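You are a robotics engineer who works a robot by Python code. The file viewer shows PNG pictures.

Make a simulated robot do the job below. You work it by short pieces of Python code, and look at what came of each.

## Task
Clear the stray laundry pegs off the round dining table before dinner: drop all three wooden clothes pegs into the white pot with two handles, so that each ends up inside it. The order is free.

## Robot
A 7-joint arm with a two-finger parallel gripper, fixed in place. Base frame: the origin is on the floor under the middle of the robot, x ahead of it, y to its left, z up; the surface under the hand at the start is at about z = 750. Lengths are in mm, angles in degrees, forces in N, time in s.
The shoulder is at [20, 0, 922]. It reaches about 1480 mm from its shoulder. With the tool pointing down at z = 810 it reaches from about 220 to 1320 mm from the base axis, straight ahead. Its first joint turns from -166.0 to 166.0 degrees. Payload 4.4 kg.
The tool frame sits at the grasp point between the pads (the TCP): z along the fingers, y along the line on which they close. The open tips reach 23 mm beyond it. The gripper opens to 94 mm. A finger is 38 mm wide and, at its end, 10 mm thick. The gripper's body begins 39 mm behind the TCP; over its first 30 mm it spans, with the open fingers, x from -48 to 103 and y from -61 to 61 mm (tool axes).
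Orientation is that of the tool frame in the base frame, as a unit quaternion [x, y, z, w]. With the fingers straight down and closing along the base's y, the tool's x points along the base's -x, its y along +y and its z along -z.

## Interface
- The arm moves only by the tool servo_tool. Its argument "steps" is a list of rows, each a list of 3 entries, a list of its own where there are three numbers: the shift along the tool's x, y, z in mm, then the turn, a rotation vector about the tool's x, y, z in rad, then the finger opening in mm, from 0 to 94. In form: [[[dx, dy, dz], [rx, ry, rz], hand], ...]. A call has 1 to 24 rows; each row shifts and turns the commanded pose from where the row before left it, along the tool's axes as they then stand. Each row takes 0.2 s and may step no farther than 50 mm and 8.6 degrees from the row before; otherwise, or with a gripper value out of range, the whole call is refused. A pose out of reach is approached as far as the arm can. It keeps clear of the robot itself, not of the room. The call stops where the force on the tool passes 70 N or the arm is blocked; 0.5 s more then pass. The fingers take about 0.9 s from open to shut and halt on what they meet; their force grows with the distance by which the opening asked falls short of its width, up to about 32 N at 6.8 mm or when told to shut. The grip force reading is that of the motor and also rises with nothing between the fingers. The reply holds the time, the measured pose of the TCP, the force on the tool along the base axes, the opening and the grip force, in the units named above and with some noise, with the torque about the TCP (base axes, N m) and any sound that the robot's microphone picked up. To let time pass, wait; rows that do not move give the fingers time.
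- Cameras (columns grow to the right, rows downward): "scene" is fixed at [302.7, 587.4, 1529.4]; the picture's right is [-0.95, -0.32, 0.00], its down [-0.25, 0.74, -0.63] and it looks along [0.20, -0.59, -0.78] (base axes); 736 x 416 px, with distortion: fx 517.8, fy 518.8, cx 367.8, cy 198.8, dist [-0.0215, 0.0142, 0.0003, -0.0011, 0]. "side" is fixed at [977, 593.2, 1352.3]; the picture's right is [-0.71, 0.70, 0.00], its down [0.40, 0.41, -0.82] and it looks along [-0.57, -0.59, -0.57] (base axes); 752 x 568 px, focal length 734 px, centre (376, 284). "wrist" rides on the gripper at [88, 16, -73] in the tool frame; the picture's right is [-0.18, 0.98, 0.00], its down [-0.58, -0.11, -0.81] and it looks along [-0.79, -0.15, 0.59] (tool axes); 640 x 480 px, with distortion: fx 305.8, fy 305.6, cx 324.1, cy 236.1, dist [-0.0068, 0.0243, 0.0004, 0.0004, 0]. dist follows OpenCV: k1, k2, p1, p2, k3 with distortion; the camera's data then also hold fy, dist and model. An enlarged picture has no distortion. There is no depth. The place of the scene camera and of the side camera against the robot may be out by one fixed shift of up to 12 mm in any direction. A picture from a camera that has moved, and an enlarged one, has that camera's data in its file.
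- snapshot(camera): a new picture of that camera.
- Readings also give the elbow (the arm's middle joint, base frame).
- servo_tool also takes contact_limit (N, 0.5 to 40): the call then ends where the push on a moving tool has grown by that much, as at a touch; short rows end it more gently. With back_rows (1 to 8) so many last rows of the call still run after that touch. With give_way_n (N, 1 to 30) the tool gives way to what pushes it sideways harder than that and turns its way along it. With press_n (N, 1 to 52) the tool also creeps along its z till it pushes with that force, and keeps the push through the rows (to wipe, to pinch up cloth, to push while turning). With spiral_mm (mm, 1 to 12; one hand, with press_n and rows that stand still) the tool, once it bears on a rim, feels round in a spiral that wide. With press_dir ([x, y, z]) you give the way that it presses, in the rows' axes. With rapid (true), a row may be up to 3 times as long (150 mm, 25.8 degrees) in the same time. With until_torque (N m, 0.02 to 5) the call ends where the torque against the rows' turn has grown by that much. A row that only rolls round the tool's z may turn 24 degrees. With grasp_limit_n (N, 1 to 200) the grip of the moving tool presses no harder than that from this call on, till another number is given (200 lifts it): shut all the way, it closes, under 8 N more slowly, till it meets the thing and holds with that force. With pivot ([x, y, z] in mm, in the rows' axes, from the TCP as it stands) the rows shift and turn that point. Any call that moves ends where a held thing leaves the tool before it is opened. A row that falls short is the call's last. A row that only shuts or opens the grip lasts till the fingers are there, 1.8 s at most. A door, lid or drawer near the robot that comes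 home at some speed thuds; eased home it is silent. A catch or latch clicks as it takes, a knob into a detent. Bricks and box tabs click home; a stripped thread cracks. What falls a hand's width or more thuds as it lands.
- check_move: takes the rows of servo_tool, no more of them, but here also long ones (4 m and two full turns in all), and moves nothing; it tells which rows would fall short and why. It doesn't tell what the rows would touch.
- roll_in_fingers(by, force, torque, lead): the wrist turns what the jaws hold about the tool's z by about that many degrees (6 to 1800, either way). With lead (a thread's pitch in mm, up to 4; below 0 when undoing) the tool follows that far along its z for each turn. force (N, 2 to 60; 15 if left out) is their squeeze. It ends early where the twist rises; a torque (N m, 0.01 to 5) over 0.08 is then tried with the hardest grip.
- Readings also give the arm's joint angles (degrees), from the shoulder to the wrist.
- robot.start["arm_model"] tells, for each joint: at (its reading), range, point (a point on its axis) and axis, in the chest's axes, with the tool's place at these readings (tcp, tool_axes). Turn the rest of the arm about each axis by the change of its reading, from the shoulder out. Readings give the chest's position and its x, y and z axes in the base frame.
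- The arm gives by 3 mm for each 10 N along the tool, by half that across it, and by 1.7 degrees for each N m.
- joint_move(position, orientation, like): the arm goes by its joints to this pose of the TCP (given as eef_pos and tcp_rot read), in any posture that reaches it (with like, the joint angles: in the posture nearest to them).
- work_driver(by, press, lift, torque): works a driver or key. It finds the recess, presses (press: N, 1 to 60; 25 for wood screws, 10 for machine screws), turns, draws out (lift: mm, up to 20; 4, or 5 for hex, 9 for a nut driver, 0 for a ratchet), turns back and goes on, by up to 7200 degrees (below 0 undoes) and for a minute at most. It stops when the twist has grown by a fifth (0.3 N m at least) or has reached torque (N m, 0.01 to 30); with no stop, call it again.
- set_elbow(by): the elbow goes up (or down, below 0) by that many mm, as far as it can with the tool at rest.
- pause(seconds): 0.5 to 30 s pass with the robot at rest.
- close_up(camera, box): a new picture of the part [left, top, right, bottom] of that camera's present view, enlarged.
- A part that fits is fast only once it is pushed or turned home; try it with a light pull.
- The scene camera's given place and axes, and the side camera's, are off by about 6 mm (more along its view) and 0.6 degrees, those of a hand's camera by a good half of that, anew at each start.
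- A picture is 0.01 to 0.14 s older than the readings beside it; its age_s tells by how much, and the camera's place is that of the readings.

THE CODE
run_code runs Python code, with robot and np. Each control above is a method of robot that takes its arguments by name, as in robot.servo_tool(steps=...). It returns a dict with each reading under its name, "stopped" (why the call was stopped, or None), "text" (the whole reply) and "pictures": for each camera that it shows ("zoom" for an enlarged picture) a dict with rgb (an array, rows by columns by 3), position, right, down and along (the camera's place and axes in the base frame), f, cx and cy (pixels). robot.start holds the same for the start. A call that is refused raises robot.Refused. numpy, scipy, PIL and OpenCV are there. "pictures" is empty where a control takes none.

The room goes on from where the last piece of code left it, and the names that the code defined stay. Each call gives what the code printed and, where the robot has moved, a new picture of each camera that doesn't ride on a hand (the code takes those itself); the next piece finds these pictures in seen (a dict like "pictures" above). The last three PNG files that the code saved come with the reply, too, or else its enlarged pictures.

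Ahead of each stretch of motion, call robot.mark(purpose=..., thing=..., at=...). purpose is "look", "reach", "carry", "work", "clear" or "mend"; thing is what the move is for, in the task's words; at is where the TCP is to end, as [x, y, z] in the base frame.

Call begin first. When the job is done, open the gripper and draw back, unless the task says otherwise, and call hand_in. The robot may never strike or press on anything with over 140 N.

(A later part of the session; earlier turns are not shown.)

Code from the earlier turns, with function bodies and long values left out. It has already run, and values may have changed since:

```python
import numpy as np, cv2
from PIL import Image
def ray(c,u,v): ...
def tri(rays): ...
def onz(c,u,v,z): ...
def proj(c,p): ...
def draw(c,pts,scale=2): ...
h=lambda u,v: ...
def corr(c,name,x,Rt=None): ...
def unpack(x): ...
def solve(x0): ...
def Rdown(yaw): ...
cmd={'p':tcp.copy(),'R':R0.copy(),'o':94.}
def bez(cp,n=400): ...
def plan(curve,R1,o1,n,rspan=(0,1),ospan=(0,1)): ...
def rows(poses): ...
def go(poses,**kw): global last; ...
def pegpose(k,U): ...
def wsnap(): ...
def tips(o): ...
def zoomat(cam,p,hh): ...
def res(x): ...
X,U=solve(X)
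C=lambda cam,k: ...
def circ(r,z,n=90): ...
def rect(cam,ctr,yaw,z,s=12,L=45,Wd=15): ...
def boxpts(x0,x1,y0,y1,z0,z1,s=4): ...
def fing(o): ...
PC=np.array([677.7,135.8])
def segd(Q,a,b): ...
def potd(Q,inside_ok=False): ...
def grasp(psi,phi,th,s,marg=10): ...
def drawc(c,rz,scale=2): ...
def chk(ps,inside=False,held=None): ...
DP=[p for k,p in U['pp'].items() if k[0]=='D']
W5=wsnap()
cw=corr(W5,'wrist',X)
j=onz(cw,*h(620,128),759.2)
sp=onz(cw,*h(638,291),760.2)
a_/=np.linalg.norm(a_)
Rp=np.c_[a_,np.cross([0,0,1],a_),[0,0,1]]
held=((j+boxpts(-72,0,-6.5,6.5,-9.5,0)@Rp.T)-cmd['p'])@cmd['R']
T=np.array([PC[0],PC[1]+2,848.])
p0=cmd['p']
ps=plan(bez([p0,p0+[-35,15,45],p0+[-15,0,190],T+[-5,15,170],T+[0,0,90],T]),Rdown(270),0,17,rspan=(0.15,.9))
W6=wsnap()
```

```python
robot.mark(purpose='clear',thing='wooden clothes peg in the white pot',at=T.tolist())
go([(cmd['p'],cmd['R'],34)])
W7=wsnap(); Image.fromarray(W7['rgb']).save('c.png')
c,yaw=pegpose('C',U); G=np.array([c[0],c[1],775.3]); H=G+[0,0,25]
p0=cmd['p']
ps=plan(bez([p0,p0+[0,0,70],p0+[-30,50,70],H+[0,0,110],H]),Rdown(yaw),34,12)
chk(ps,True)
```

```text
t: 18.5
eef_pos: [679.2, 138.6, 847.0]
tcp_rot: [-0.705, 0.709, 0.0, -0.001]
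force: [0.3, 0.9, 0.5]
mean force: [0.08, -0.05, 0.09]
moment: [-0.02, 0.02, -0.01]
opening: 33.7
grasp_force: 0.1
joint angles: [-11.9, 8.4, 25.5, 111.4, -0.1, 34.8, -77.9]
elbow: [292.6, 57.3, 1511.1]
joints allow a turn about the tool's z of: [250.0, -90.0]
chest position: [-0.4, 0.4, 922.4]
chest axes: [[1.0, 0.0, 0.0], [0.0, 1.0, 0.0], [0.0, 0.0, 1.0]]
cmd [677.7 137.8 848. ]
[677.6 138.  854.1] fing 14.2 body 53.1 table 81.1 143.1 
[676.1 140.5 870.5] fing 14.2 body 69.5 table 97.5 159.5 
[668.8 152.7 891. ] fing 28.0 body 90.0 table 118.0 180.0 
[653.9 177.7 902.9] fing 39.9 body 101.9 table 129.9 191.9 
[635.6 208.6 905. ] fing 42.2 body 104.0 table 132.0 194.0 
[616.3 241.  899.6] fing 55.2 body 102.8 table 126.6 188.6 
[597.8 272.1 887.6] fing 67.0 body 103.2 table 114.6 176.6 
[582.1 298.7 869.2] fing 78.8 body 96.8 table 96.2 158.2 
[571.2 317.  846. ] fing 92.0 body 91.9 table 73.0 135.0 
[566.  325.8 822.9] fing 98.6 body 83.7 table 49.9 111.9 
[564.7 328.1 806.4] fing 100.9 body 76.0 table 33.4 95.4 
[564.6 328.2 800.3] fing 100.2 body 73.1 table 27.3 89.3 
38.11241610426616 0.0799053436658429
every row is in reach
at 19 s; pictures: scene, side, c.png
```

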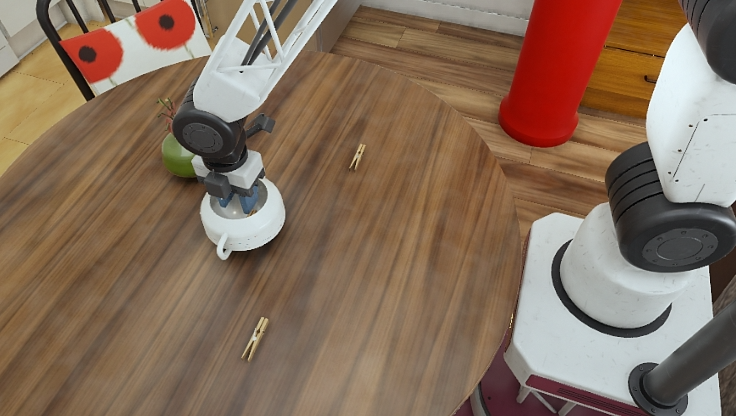

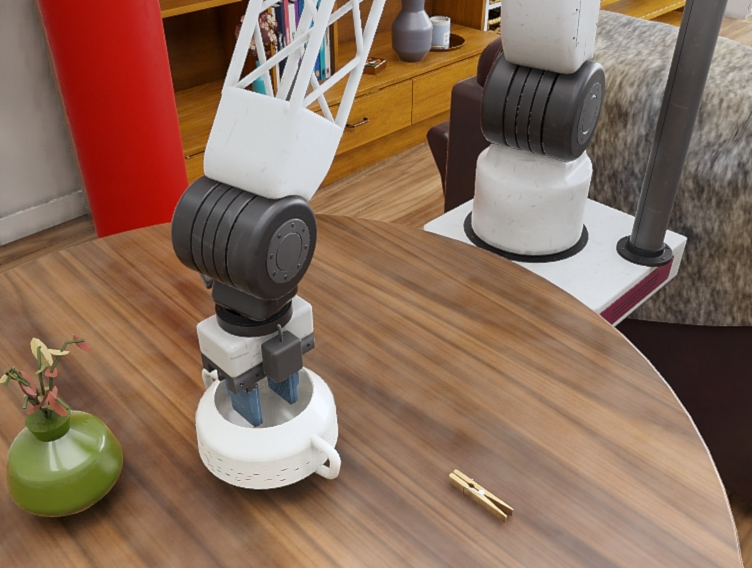

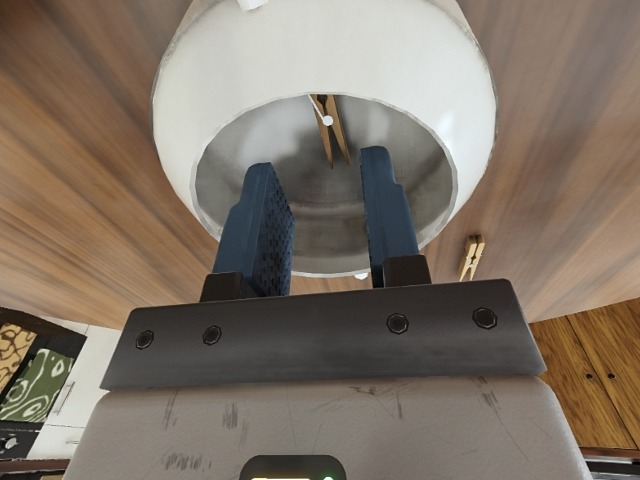

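```python
G=np.array([c[0]-.5,c[1]-.5,776.5])
ps=plan(bez([p0,p0+[0,0,70],p0+[-30,50,70],G+[0,0,140],G]),Rdown(yaw),34,14)
robot.mark(purpose='reach',thing='wooden clothes peg (left)',at=G.tolist())
go(ps)
W8=wsnap(); Image.fromarray(draw(corr(W8,'wrist',X),[p for k,p in U['pp'].items() if k[0]=='C'])).save('c.png')
Image.fromarray(zoomat('side',cmd['p']-[0,0,15],55)['rgb']).save('b.png')
```

```text
t: 21.7
eef_pos: [564.5, 327.2, 776.2]
tcp_rot: [0.711, -0.703, 0.001, 0.002]
force: [-0.1, 0.3, 0.1]
moment: [-0.02, -0.03, 0.03]
opening: 33.7
grasp_force: 0.0
joint angles: [-31.0, 10.7, 27.8, 114.8, -0.4, 26.8, -59.4]
elbow: [286.7, 159.5, 1488.3]
joints allow a turn about the tool's z of: [230.0, -110.0]
chest position: [-0.4, 0.4, 922.4]
chest axes: [[1.0, 0.0, 0.0], [0.0, 1.0, 0.0], [0.0, 0.0, 1.0]]
cmd [564.1 327.7 776.5]
at 22 s; pictures: scene, side, c.png, b.png
```

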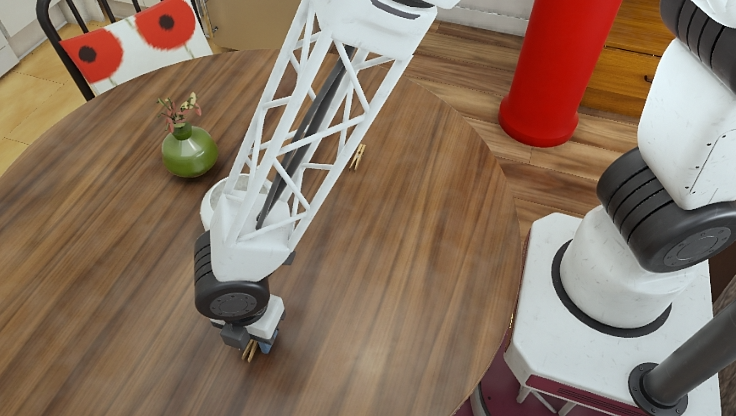

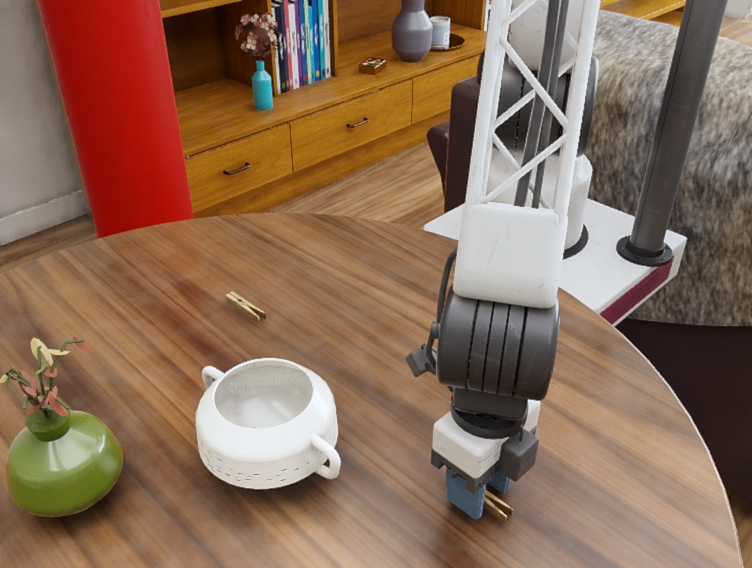

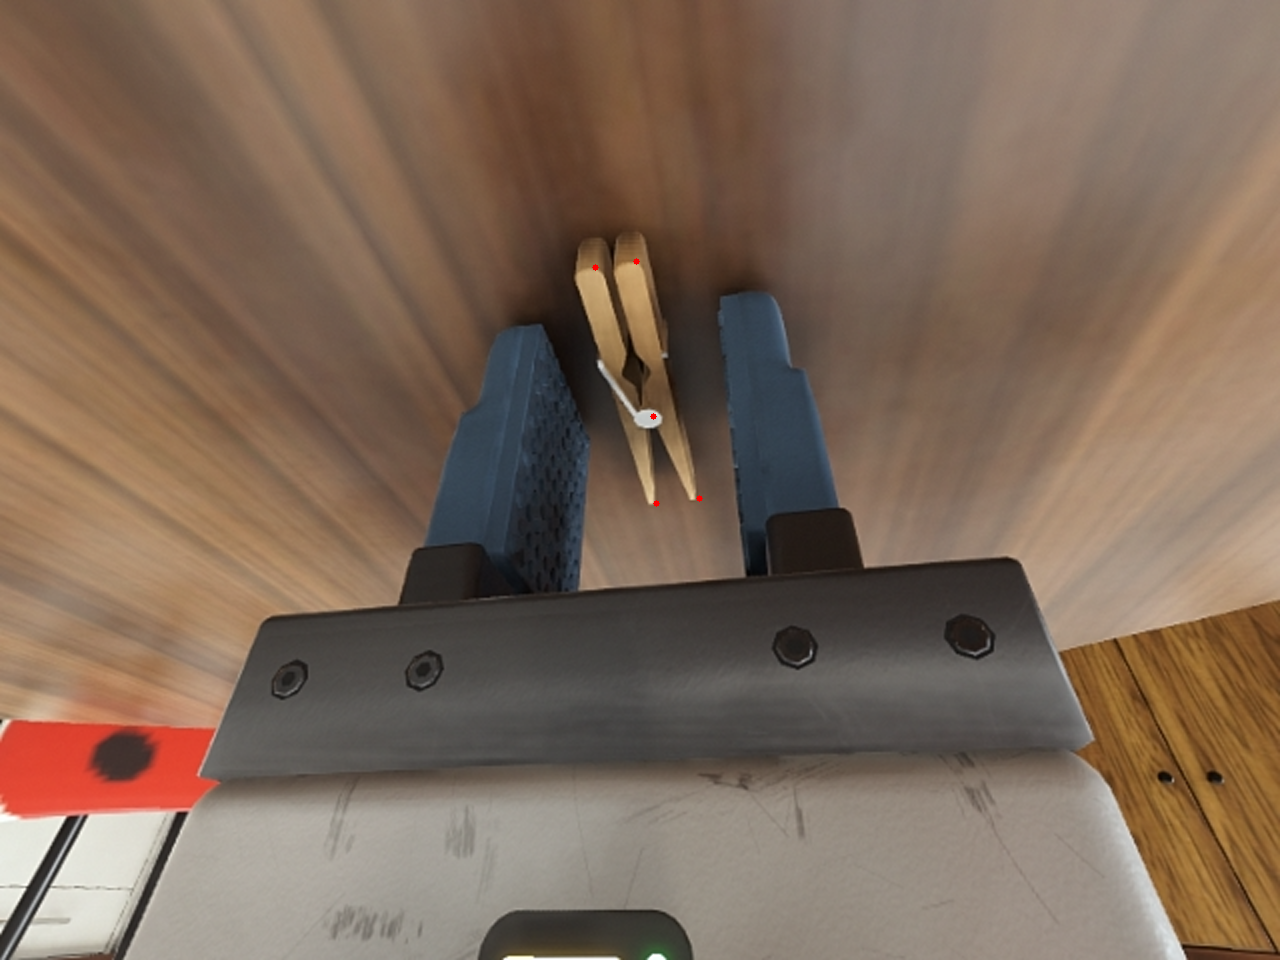

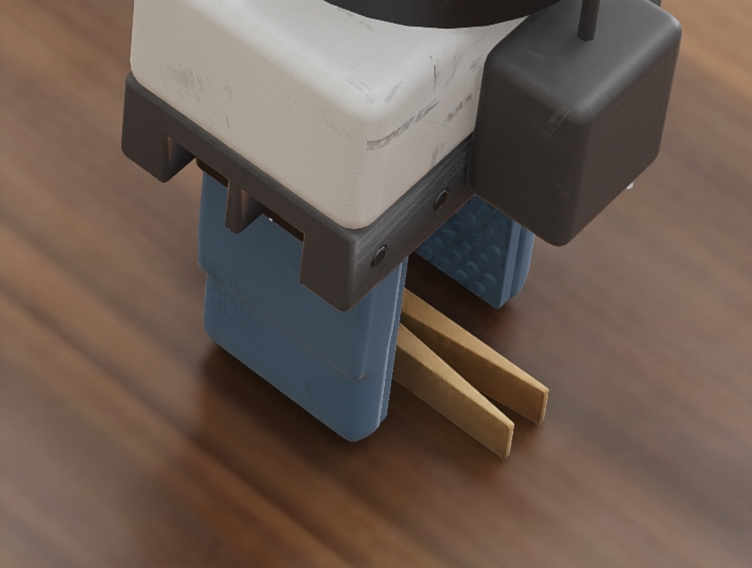

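```python
go([(cmd['p'],cmd['R'],0)],grasp_limit_n=7.5)
Image.fromarray(wsnap()['rgb']).save('c.png')
held=boxpts(-37,37,-6.5,6.5,17,27)
T=np.array([PC[0]-.7,PC[1]-.5,818.]); p0=cmd['p']
ps=plan(bez([p0,p0+[0,0,140],T+[-25,40,130],T+[0,0,110],T+[0,0,70],T]),Rdown(270.6),0,16)
chk(ps,True,held)
```

```text
t: 23.9
eef_pos: [564.6, 327.2, 776.4]
tcp_rot: [0.711, -0.703, 0.001, 0.002]
force: [0.6, 0.4, -0.8]
mean force: [0.01, 0.09, 0.08]
moment: [0.01, -0.01, -0.01]
opening: 12.0
grasp_force: 7.1
joint angles: [-31.0, 10.6, 27.8, 114.8, -0.4, 26.8, -59.4]
elbow: [285.4, 158.7, 1488.4]
joints allow a turn about the tool's z of: [230.0, -110.0]
chest position: [-0.4, 0.4, 922.4]
chest axes: [[1.0, 0.0, 0.0], [0.0, 1.0, 0.0], [0.0, 0.0, 1.0]]
cmd [564.1 327.7 776.5]
[564.1 327.7 780.7] fing 106.5 body 66.2 table 7.7 69.7 peg 111.6 z 753.7
[564.6 326.9 792.6] fing 106.0 body 69.0 table 19.6 81.6 peg 109.2 z 765.6
[566.3 323.8 810.7] fing 104.4 body 75.2 table 37.7 99.7 peg 104.9 z 783.7
[570.6 316.4 833. ] fing 97.8 body 82.9 table 60.0 122.0 peg 96.7 z 806.0
[578.3 303.1 856.8] fing 88.0 body 89.9 table 83.8 145.8 peg 86.0 z 829.8
[589.6 283.7 879. ] fing 78.5 body 98.9 table 106.0 168.0 peg 75.2 z 852.0
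[603.8 259.3 897.5] fing 73.2 body 108.7 table 124.5 186.5 peg 63.0 z 870.5
[620.  231.5 910.9] fing 59.8 body 111.6 table 137.9 199.9 peg 51.1 z 883.9
[637.3 202.  917.9] fing 54.9 body 116.9 table 144.9 206.9 peg 50.9 z 890.9
[654.4 173.1 916.1] fing 53.1 body 115.1 table 143.1 205.1 peg 49.1 z 889.1
[668.4 149.5 901.2] fing 39.6 body 100.2 table 128.2 190.2 peg 34.2 z 874.2
[675.  138.6 876.3] fing 24.4 body 75.3 table 103.3 165.3 peg 12.8 z 849.3
[676.7 135.8 852.6] fing 21.9 body 51.6 table 79.6 141.6 peg 11.2 z 825.6
[677.  135.3 834.1] fing 20.1 body 33.1 table 61.1 123.1 peg 20.8 z 807.1
[677.  135.3 822.2] fing 20.1 body 21.2 table 49.2 111.2 peg 23.7 z 795.2
[677.  135.3 818. ] fing 18.6 body 17.0 table 45.0 107.0 peg 25.7 z 791.0
34.88055678966309 0.00421701333013189
every row is in reach
at 24 s; pictures: scene, side, c.png
```

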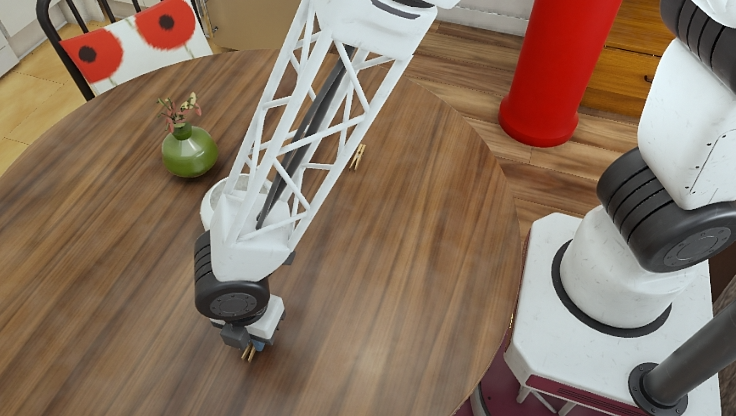

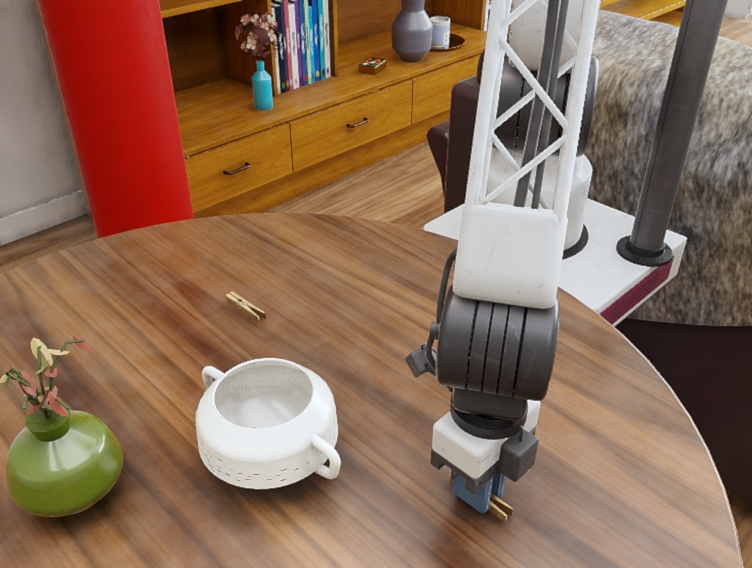

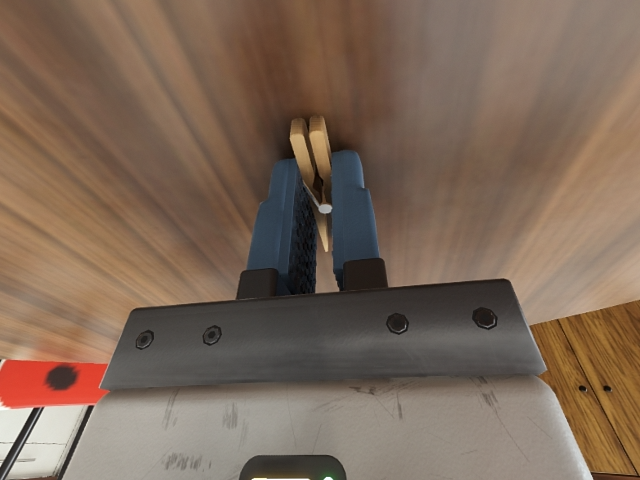

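```python
ps=plan(bez([p0,p0+[0,0,140],T+[-20,32,130],T+[0,0,115],T+[0,0,75],T]),Rdown(270.6),0,18)
robot.mark(purpose='carry',thing='wooden clothes peg into the white pot',at=T.tolist())
go(ps)
Image.fromarray(wsnap()['rgb']).save('c.png')
```

```text
t: 27.8
eef_pos: [678.1, 134.8, 816.9]
tcp_rot: [0.711, -0.703, 0.001, 0.002]
force: [0.5, 0.5, 0.1]
moment: [0.0, -0.04, -0.02]
opening: 12.0
grasp_force: 7.5
joint angles: [-11.7, 10.2, 26.3, 111.6, -0.4, 31.9, -78.8]
elbow: [316.8, 61.8, 1498.1]
joints allow a turn about the tool's z of: [250.0, -90.0]
chest position: [-0.4, 0.4, 922.4]
chest axes: [[1.0, 0.0, 0.0], [0.0, 1.0, 0.0], [0.0, 0.0, 1.0]]
cmd [677.  135.3 818. ]
at 28 s; pictures: scene, side, c.png
```

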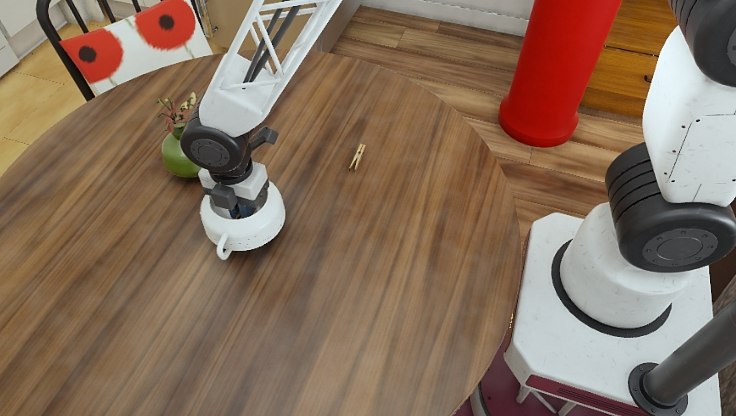

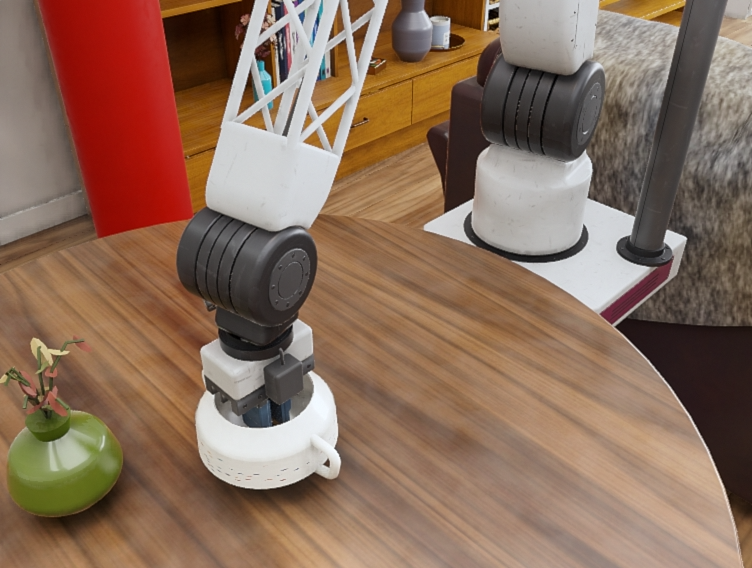

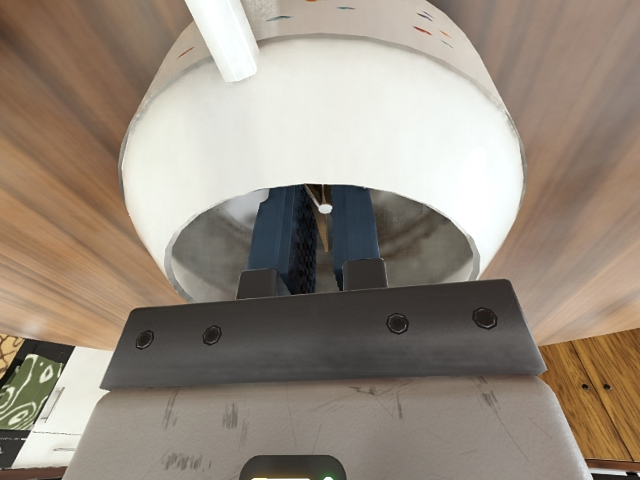

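```python
robot.mark(purpose='clear',thing='wooden clothes peg in the white pot',at=T.tolist())
go([(cmd['p'],cmd['R'],32)])
Image.fromarray(wsnap()['rgb']).save('c.png')
c,yaw=pegpose('A',U); AP=[p for k,p in U['pp'].items() if k[0]=='A']
Image.fromarray(draw(corr(zoomat('scene',c,36),'scene',X),AP,1)).save('a.png')
G=np.array([c[0],c[1],776.3]); p0=cmd['p']
ps=plan(bez([p0,p0+[0,0,70],p0+[0,0,100],p0+[-25,-40,115],G+[0,0,140],G]),Rdown(yaw),32,16)
chk(ps,True)
```

```text
t: 28.8
eef_pos: [678.2, 134.8, 817.2]
tcp_rot: [0.711, -0.703, 0.001, 0.002]
force: [0.0, -0.6, -0.2]
mean force: [0.01, -0.01, -0.06]
moment: [0.01, 0.02, 0.01]
opening: 32.0
grasp_force: 0.1
joint angles: [-11.7, 10.2, 26.3, 111.6, -0.4, 31.9, -78.8]
elbow: [313.7, 61.0, 1498.4]
joints allow a turn about the tool's z of: [250.0, -90.0]
chest position: [-0.4, 0.4, 922.4]
chest axes: [[1.0, 0.0, 0.0], [0.0, 1.0, 0.0], [0.0, 0.0, 1.0]]
cmd [677.  135.3 818. ]
[677.  135.3 822.4] fing 12.1 body 21.4 table 49.4 111.4 
[677.  135.2 835. ] fing 12.1 body 34.0 table 62.0 124.0 
[676.5 134.6 854.5] fing 14.7 body 53.5 table 81.5 143.5 
[673.8 130.  879.2] fing 19.7 body 78.2 table 106.2 168.2 
[663.6 113.  900.9] fing 37.9 body 99.9 table 127.9 189.9 
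[647.3  85.4 909.7] fing 46.7 body 108.7 table 136.7 198.7 
[629.2  54.6 909.6] fing 48.8 body 108.6 table 136.6 198.6 
[610.7  23.2 903.6] fing 64.4 body 107.0 table 130.6 192.6 
[593.   -7.2 892.6] fing 84.1 body 112.6 table 119.6 181.6 
[576.8 -35.  876.9] fing 104.8 body 122.9 table 103.9 165.9 
[563.3 -58.3 857.2] fing 123.8 body 131.0 table 84.2 146.2 
[553.4 -75.3 834.6] fing 138.4 body 134.6 table 61.6 123.6 
[547.6 -85.3 812.1] fing 148.1 body 136.7 table 39.1 101.1 
[545.1 -89.5 793.3] fing 151.0 body 137.1 table 20.3 82.3 
[544.5 -90.6 780.7] fing 151.9 body 136.9 table 7.7 69.7 
[544.5 -90.6 776.3] fing 152.0 body 136.8 table 3.3 65.3 
36.91460005226244 0.09128949694152863
every row is in reach
at 29 s; pictures: scene, side, c.png, a.png
```

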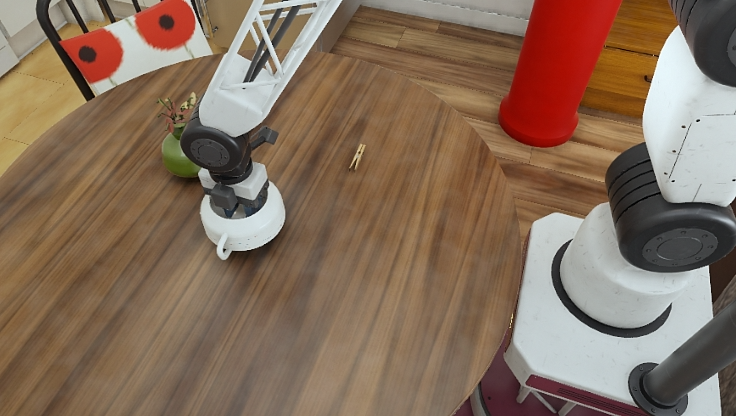

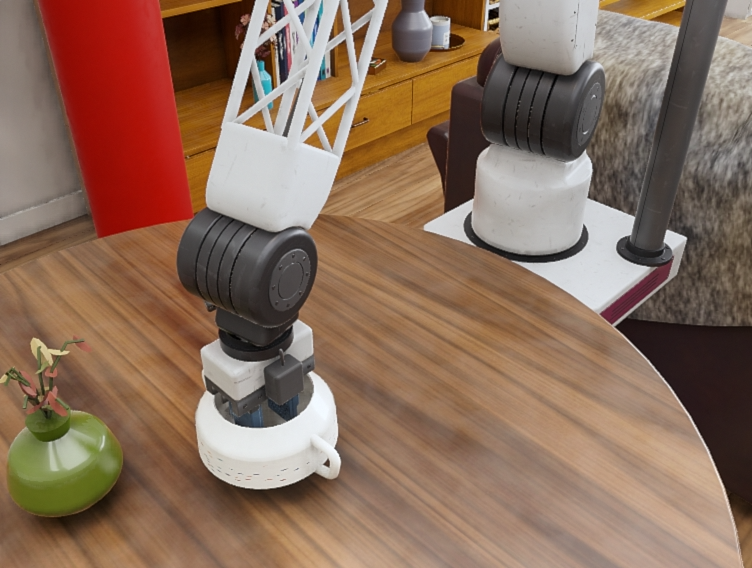

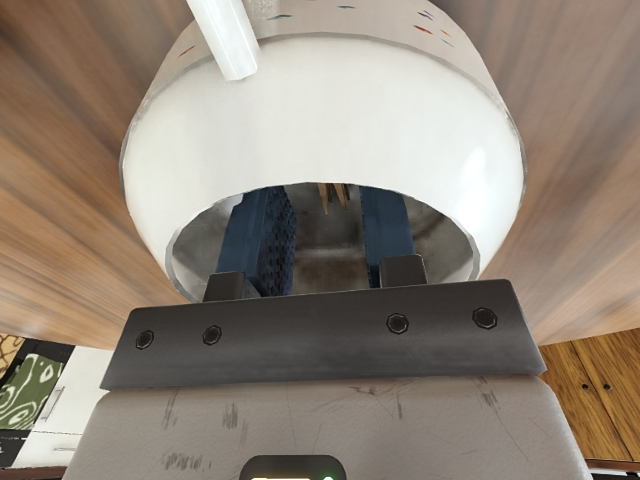

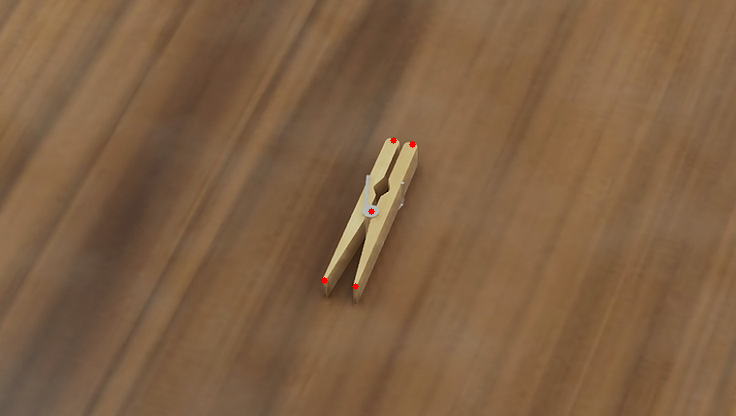

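```python
robot.mark(purpose='reach',thing='wooden clothes peg (right)',at=G.tolist())
go(ps)
W9=wsnap(); Image.fromarray(draw(corr(W9,'wrist',X),AP)).save('c.png')
Image.fromarray(zoomat('side',cmd['p']-[0,0,15],50)['rgb']).save('b.png')
```

```text
t: 32.3
eef_pos: [545.2, -90.3, 776.1]
tcp_rot: [0.717, -0.697, -0.001, -0.001]
force: [-0.8, -0.5, -0.6]
moment: [0.01, 0.0, -0.03]
opening: 32.0
grasp_force: 0.1
joint angles: [9.8, 3.8, 30.4, 123.8, 0.2, 22.0, -101.7]
elbow: [269.6, -41.9, 1512.6]
joints allow a turn about the tool's z of: [270.0, -70.0]
chest position: [-0.4, 0.4, 922.4]
chest axes: [[1.0, 0.0, 0.0], [0.0, 1.0, 0.0], [0.0, 0.0, 1.0]]
cmd [544.5 -90.6 776.3]
at 32 s; pictures: scene, side, c.png, b.png
```

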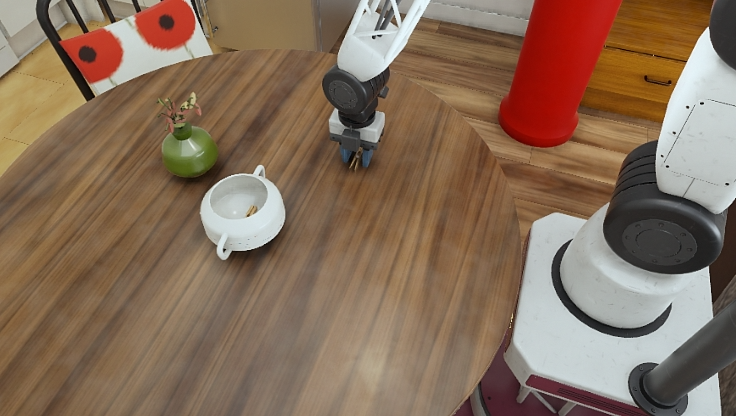

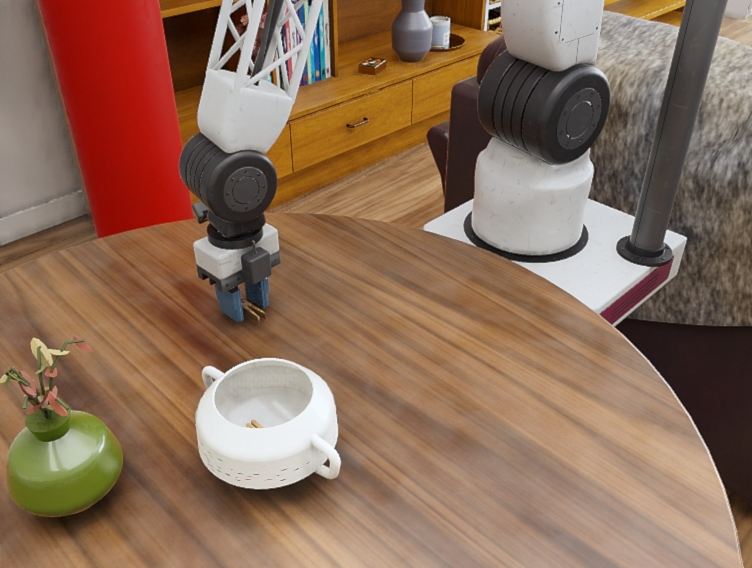

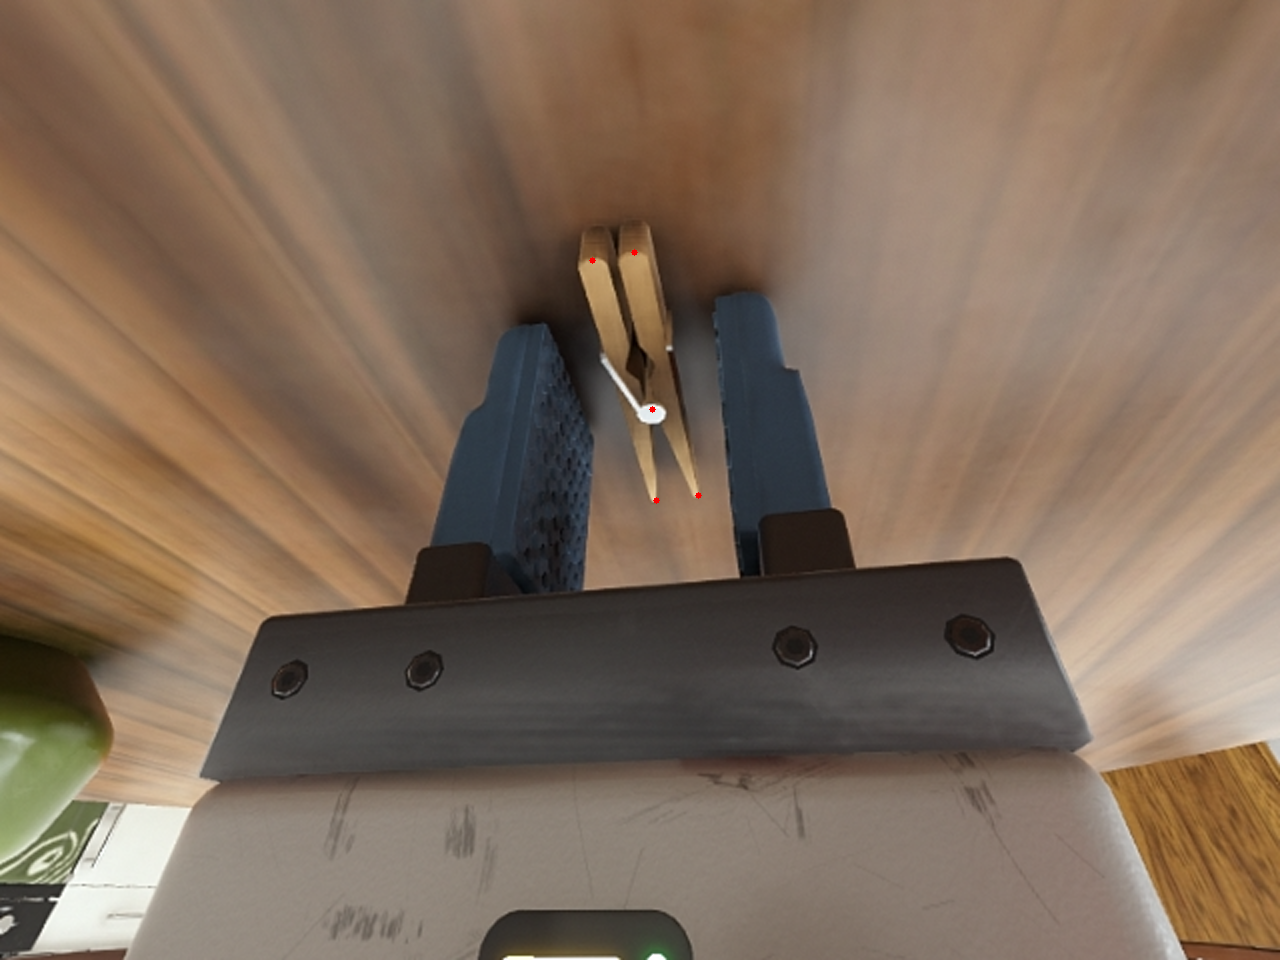

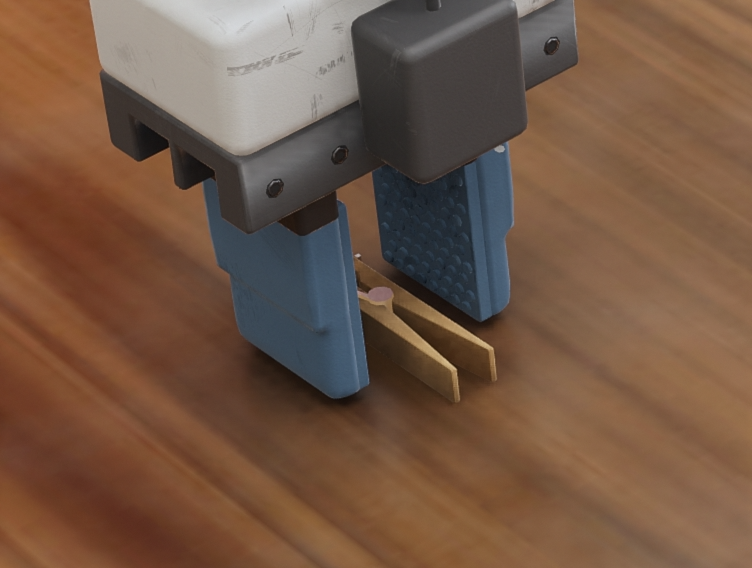

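```python
go([(cmd['p'],cmd['R'],0)],grasp_limit_n=7.5)
wa=wsnap()
T=np.array([PC[0],PC[1]+.3,818.]); p0=cmd['p']
ps=plan(bez([p0,p0+[0,0,140],T+[-20,-32,130],T+[0,0,115],T+[0,0,75],T]),Rdown(271),0,19)
clr=min(potd(p+held@R.T,True) for p,R,o in ps); print(clr)
now=robot.snapshot(camera='side')['pictures']['side']['rgb'].astype(float); was=seen['side']['rgb'].astype(float)
d=np.abs(now-was)[350:500,190:350].mean(); print('pot change',d)
if 9<last['opening']<15 and clr>9 and d<8:
    robot.mark(purpose='carry',thing='wooden clothes peg into the white pot',at=T.tolist())
    go(ps)
Image.fromarray(np.hstack([wa['rgb'],wsnap()['rgb']])).save('c.png')
```

```text
t: 34.3
eef_pos: [545.3, -89.4, 775.2]
tcp_rot: [0.718, -0.696, 0.0, 0.0]
force: [-0.5, 0.7, -0.4]
mean force: [0.09, 0.1, 0.29]
moment: [0.01, -0.02, -0.02]
opening: 11.5
grasp_force: 12.2
joint angles: [9.7, 3.8, 30.4, 123.7, 0.1, 22.1, -101.6]
elbow: [269.6, -41.9, 1512.6]
joints allow a turn about the tool's z of: [270.0, -70.0]
chest position: [-0.4, 0.4, 922.4]
chest axes: [[1.0, 0.0, 0.0], [0.0, 1.0, 0.0], [0.0, 0.0, 1.0]]
cmd [544.5 -90.6 776.3]
10.057952701613857
pot change 0.8055833333333333
t: 38.5
eef_pos: [677.6, 134.5, 816.8]
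tcp_rot: [0.715, -0.7, 0.001, 0.0]
force: [-0.4, -0.1, -0.3]
moment: [-0.02, 0.02, -0.03]
opening: 11.5
grasp_force: 11.4
joint angles: [-11.6, 10.1, 26.3, 111.6, -0.2, 31.9, -79.5]
elbow: [311.2, 61.4, 1498.6]
joints allow a turn about the tool's z of: [250.0, -90.0]
chest position: [-0.4, 0.4, 922.4]
chest axes: [[1.0, 0.0, 0.0], [0.0, 1.0, 0.0], [0.0, 0.0, 1.0]]
cmd [677.7 136.1 818. ]
at 39 s; pictures: scene, side, c.png
```

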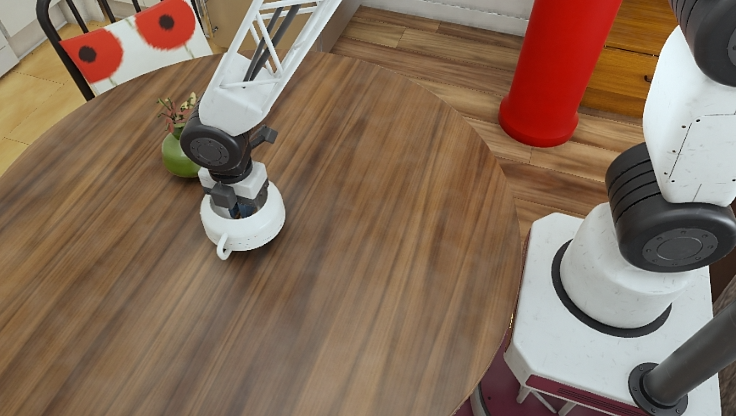

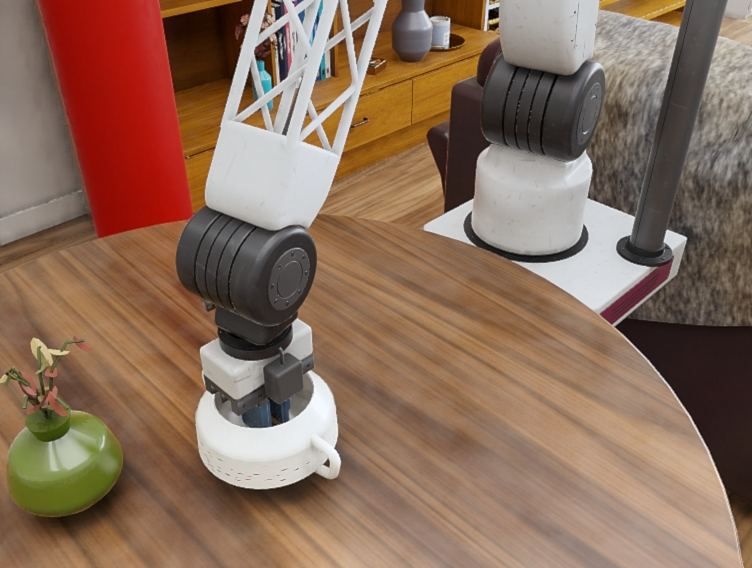

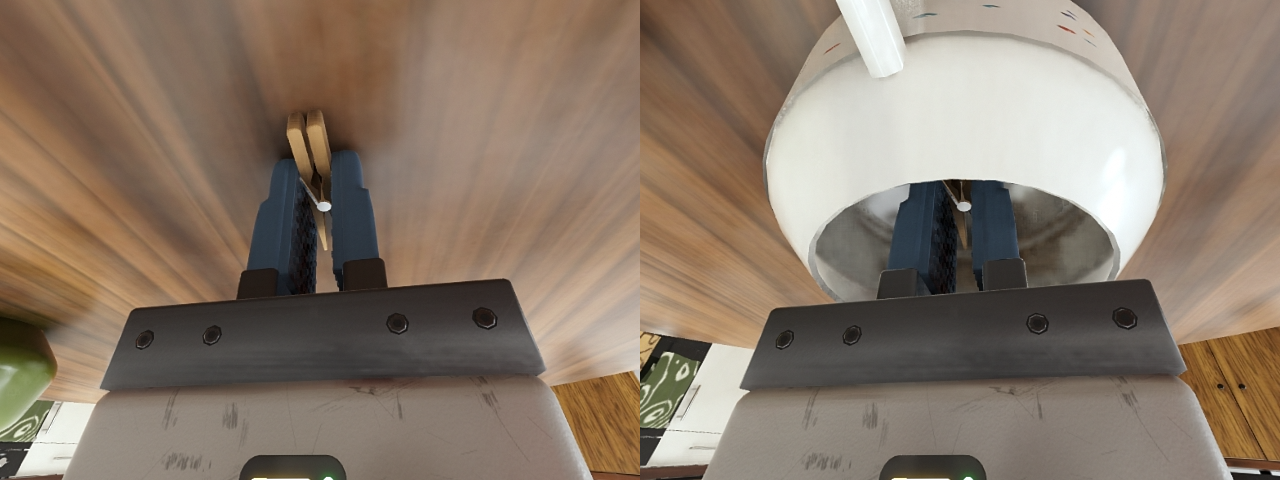

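```python
E=np.array([665.,100.,1000.])
robot.mark(purpose='clear',thing='white pot with two handles',at=E.tolist())
go([(cmd['p'],cmd['R'],32)])
p0=cmd['p']
ps=plan(bez([p0,p0+[0,0,80],p0+[0,0,130],E]),cmd['R'],94,10,ospan=(.5,1))
print(min(potd(p+fing(o)@R.T,True) for p,R,o in ps))
go(ps)
w=wsnap(); u,v=proj(corr(w,'wrist',X),[PC[0],PC[1],820])
Image.fromarray(robot.close_up(camera='wrist',box=[int(u-120),max(0,int(v-90)),int(u+120),max(0,int(v-90))+180])['pictures']['zoom']['rgb']).save('c.png')
Image.fromarray(robot.close_up(camera='scene',box=[180,155,310,270])['pictures']['zoom']['rgb']).save('a.png')
```

```text
t: 39.3
eef_pos: [677.5, 134.6, 816.6]
tcp_rot: [0.715, -0.7, 0.001, 0.0]
force: [-0.2, -0.6, -0.2]
mean force: [0.14, 0.08, -0.08]
moment: [0.02, 0.01, 0.0]
opening: 31.4
grasp_force: 0.0
joint angles: [-11.6, 10.2, 26.3, 111.6, -0.2, 31.9, -79.5]
elbow: [313.7, 61.2, 1497.7]
joints allow a turn about the tool's z of: [250.0, -90.0]
chest position: [-0.4, 0.4, 922.4]
chest axes: [[1.0, 0.0, 0.0], [0.0, 1.0, 0.0], [0.0, 0.0, 1.0]]
cmd [677.7 136.1 818. ]
12.90647702356365
t: 41.7
eef_pos: [664.6, 97.1, 999.5]
tcp_rot: [0.715, -0.7, 0.001, 0.001]
force: [-0.7, 0.6, 1.1]
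moment: [-0.01, 0.02, 0.0]
opening: 93.9
grasp_force: 0.0
joint angles: [-8.7, -0.1, 19.7, 112.9, -0.1, 47.4, -82.5]
elbow: [175.5, 25.2, 1564.4]
joints allow a turn about the tool's z of: [250.0, -90.0]
chest position: [-0.4, 0.4, 922.4]
chest axes: [[1.0, 0.0, 0.0], [0.0, 1.0, 0.0], [0.0, 0.0, 1.0]]
cmd [ 665.  100. 1000.]
at 42 s; pictures: scene, side, c.png, a.png
```

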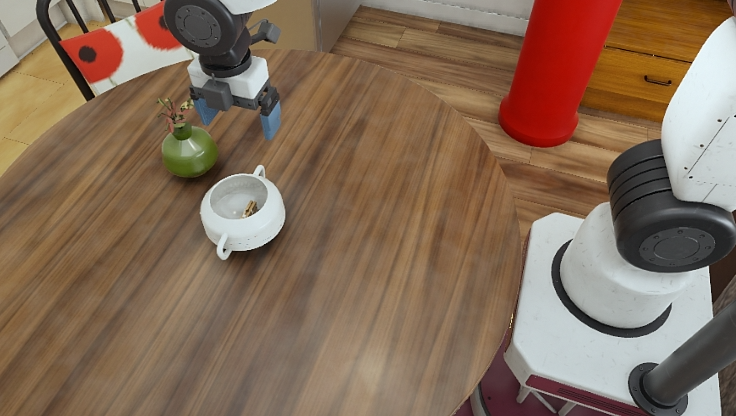

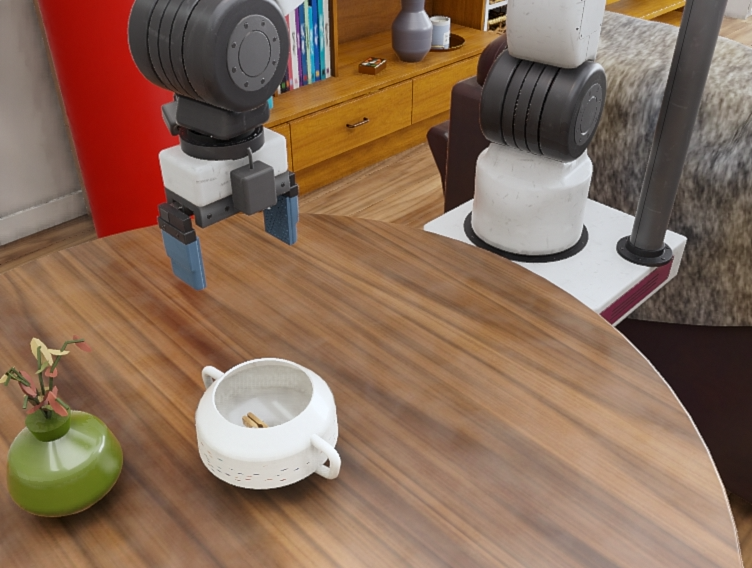

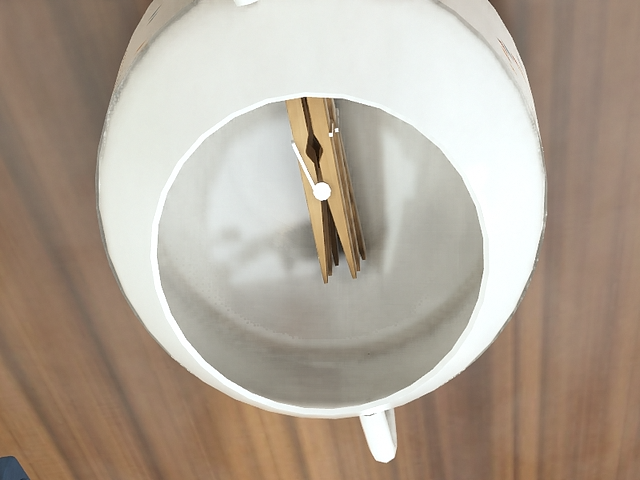

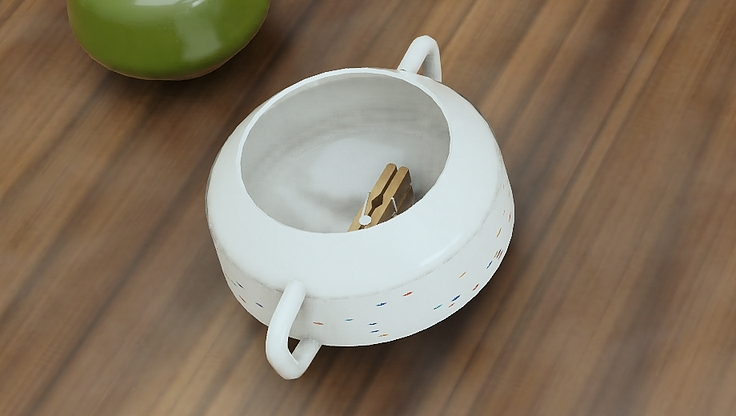

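Request:
hand_in()

```text
Handed in.
```

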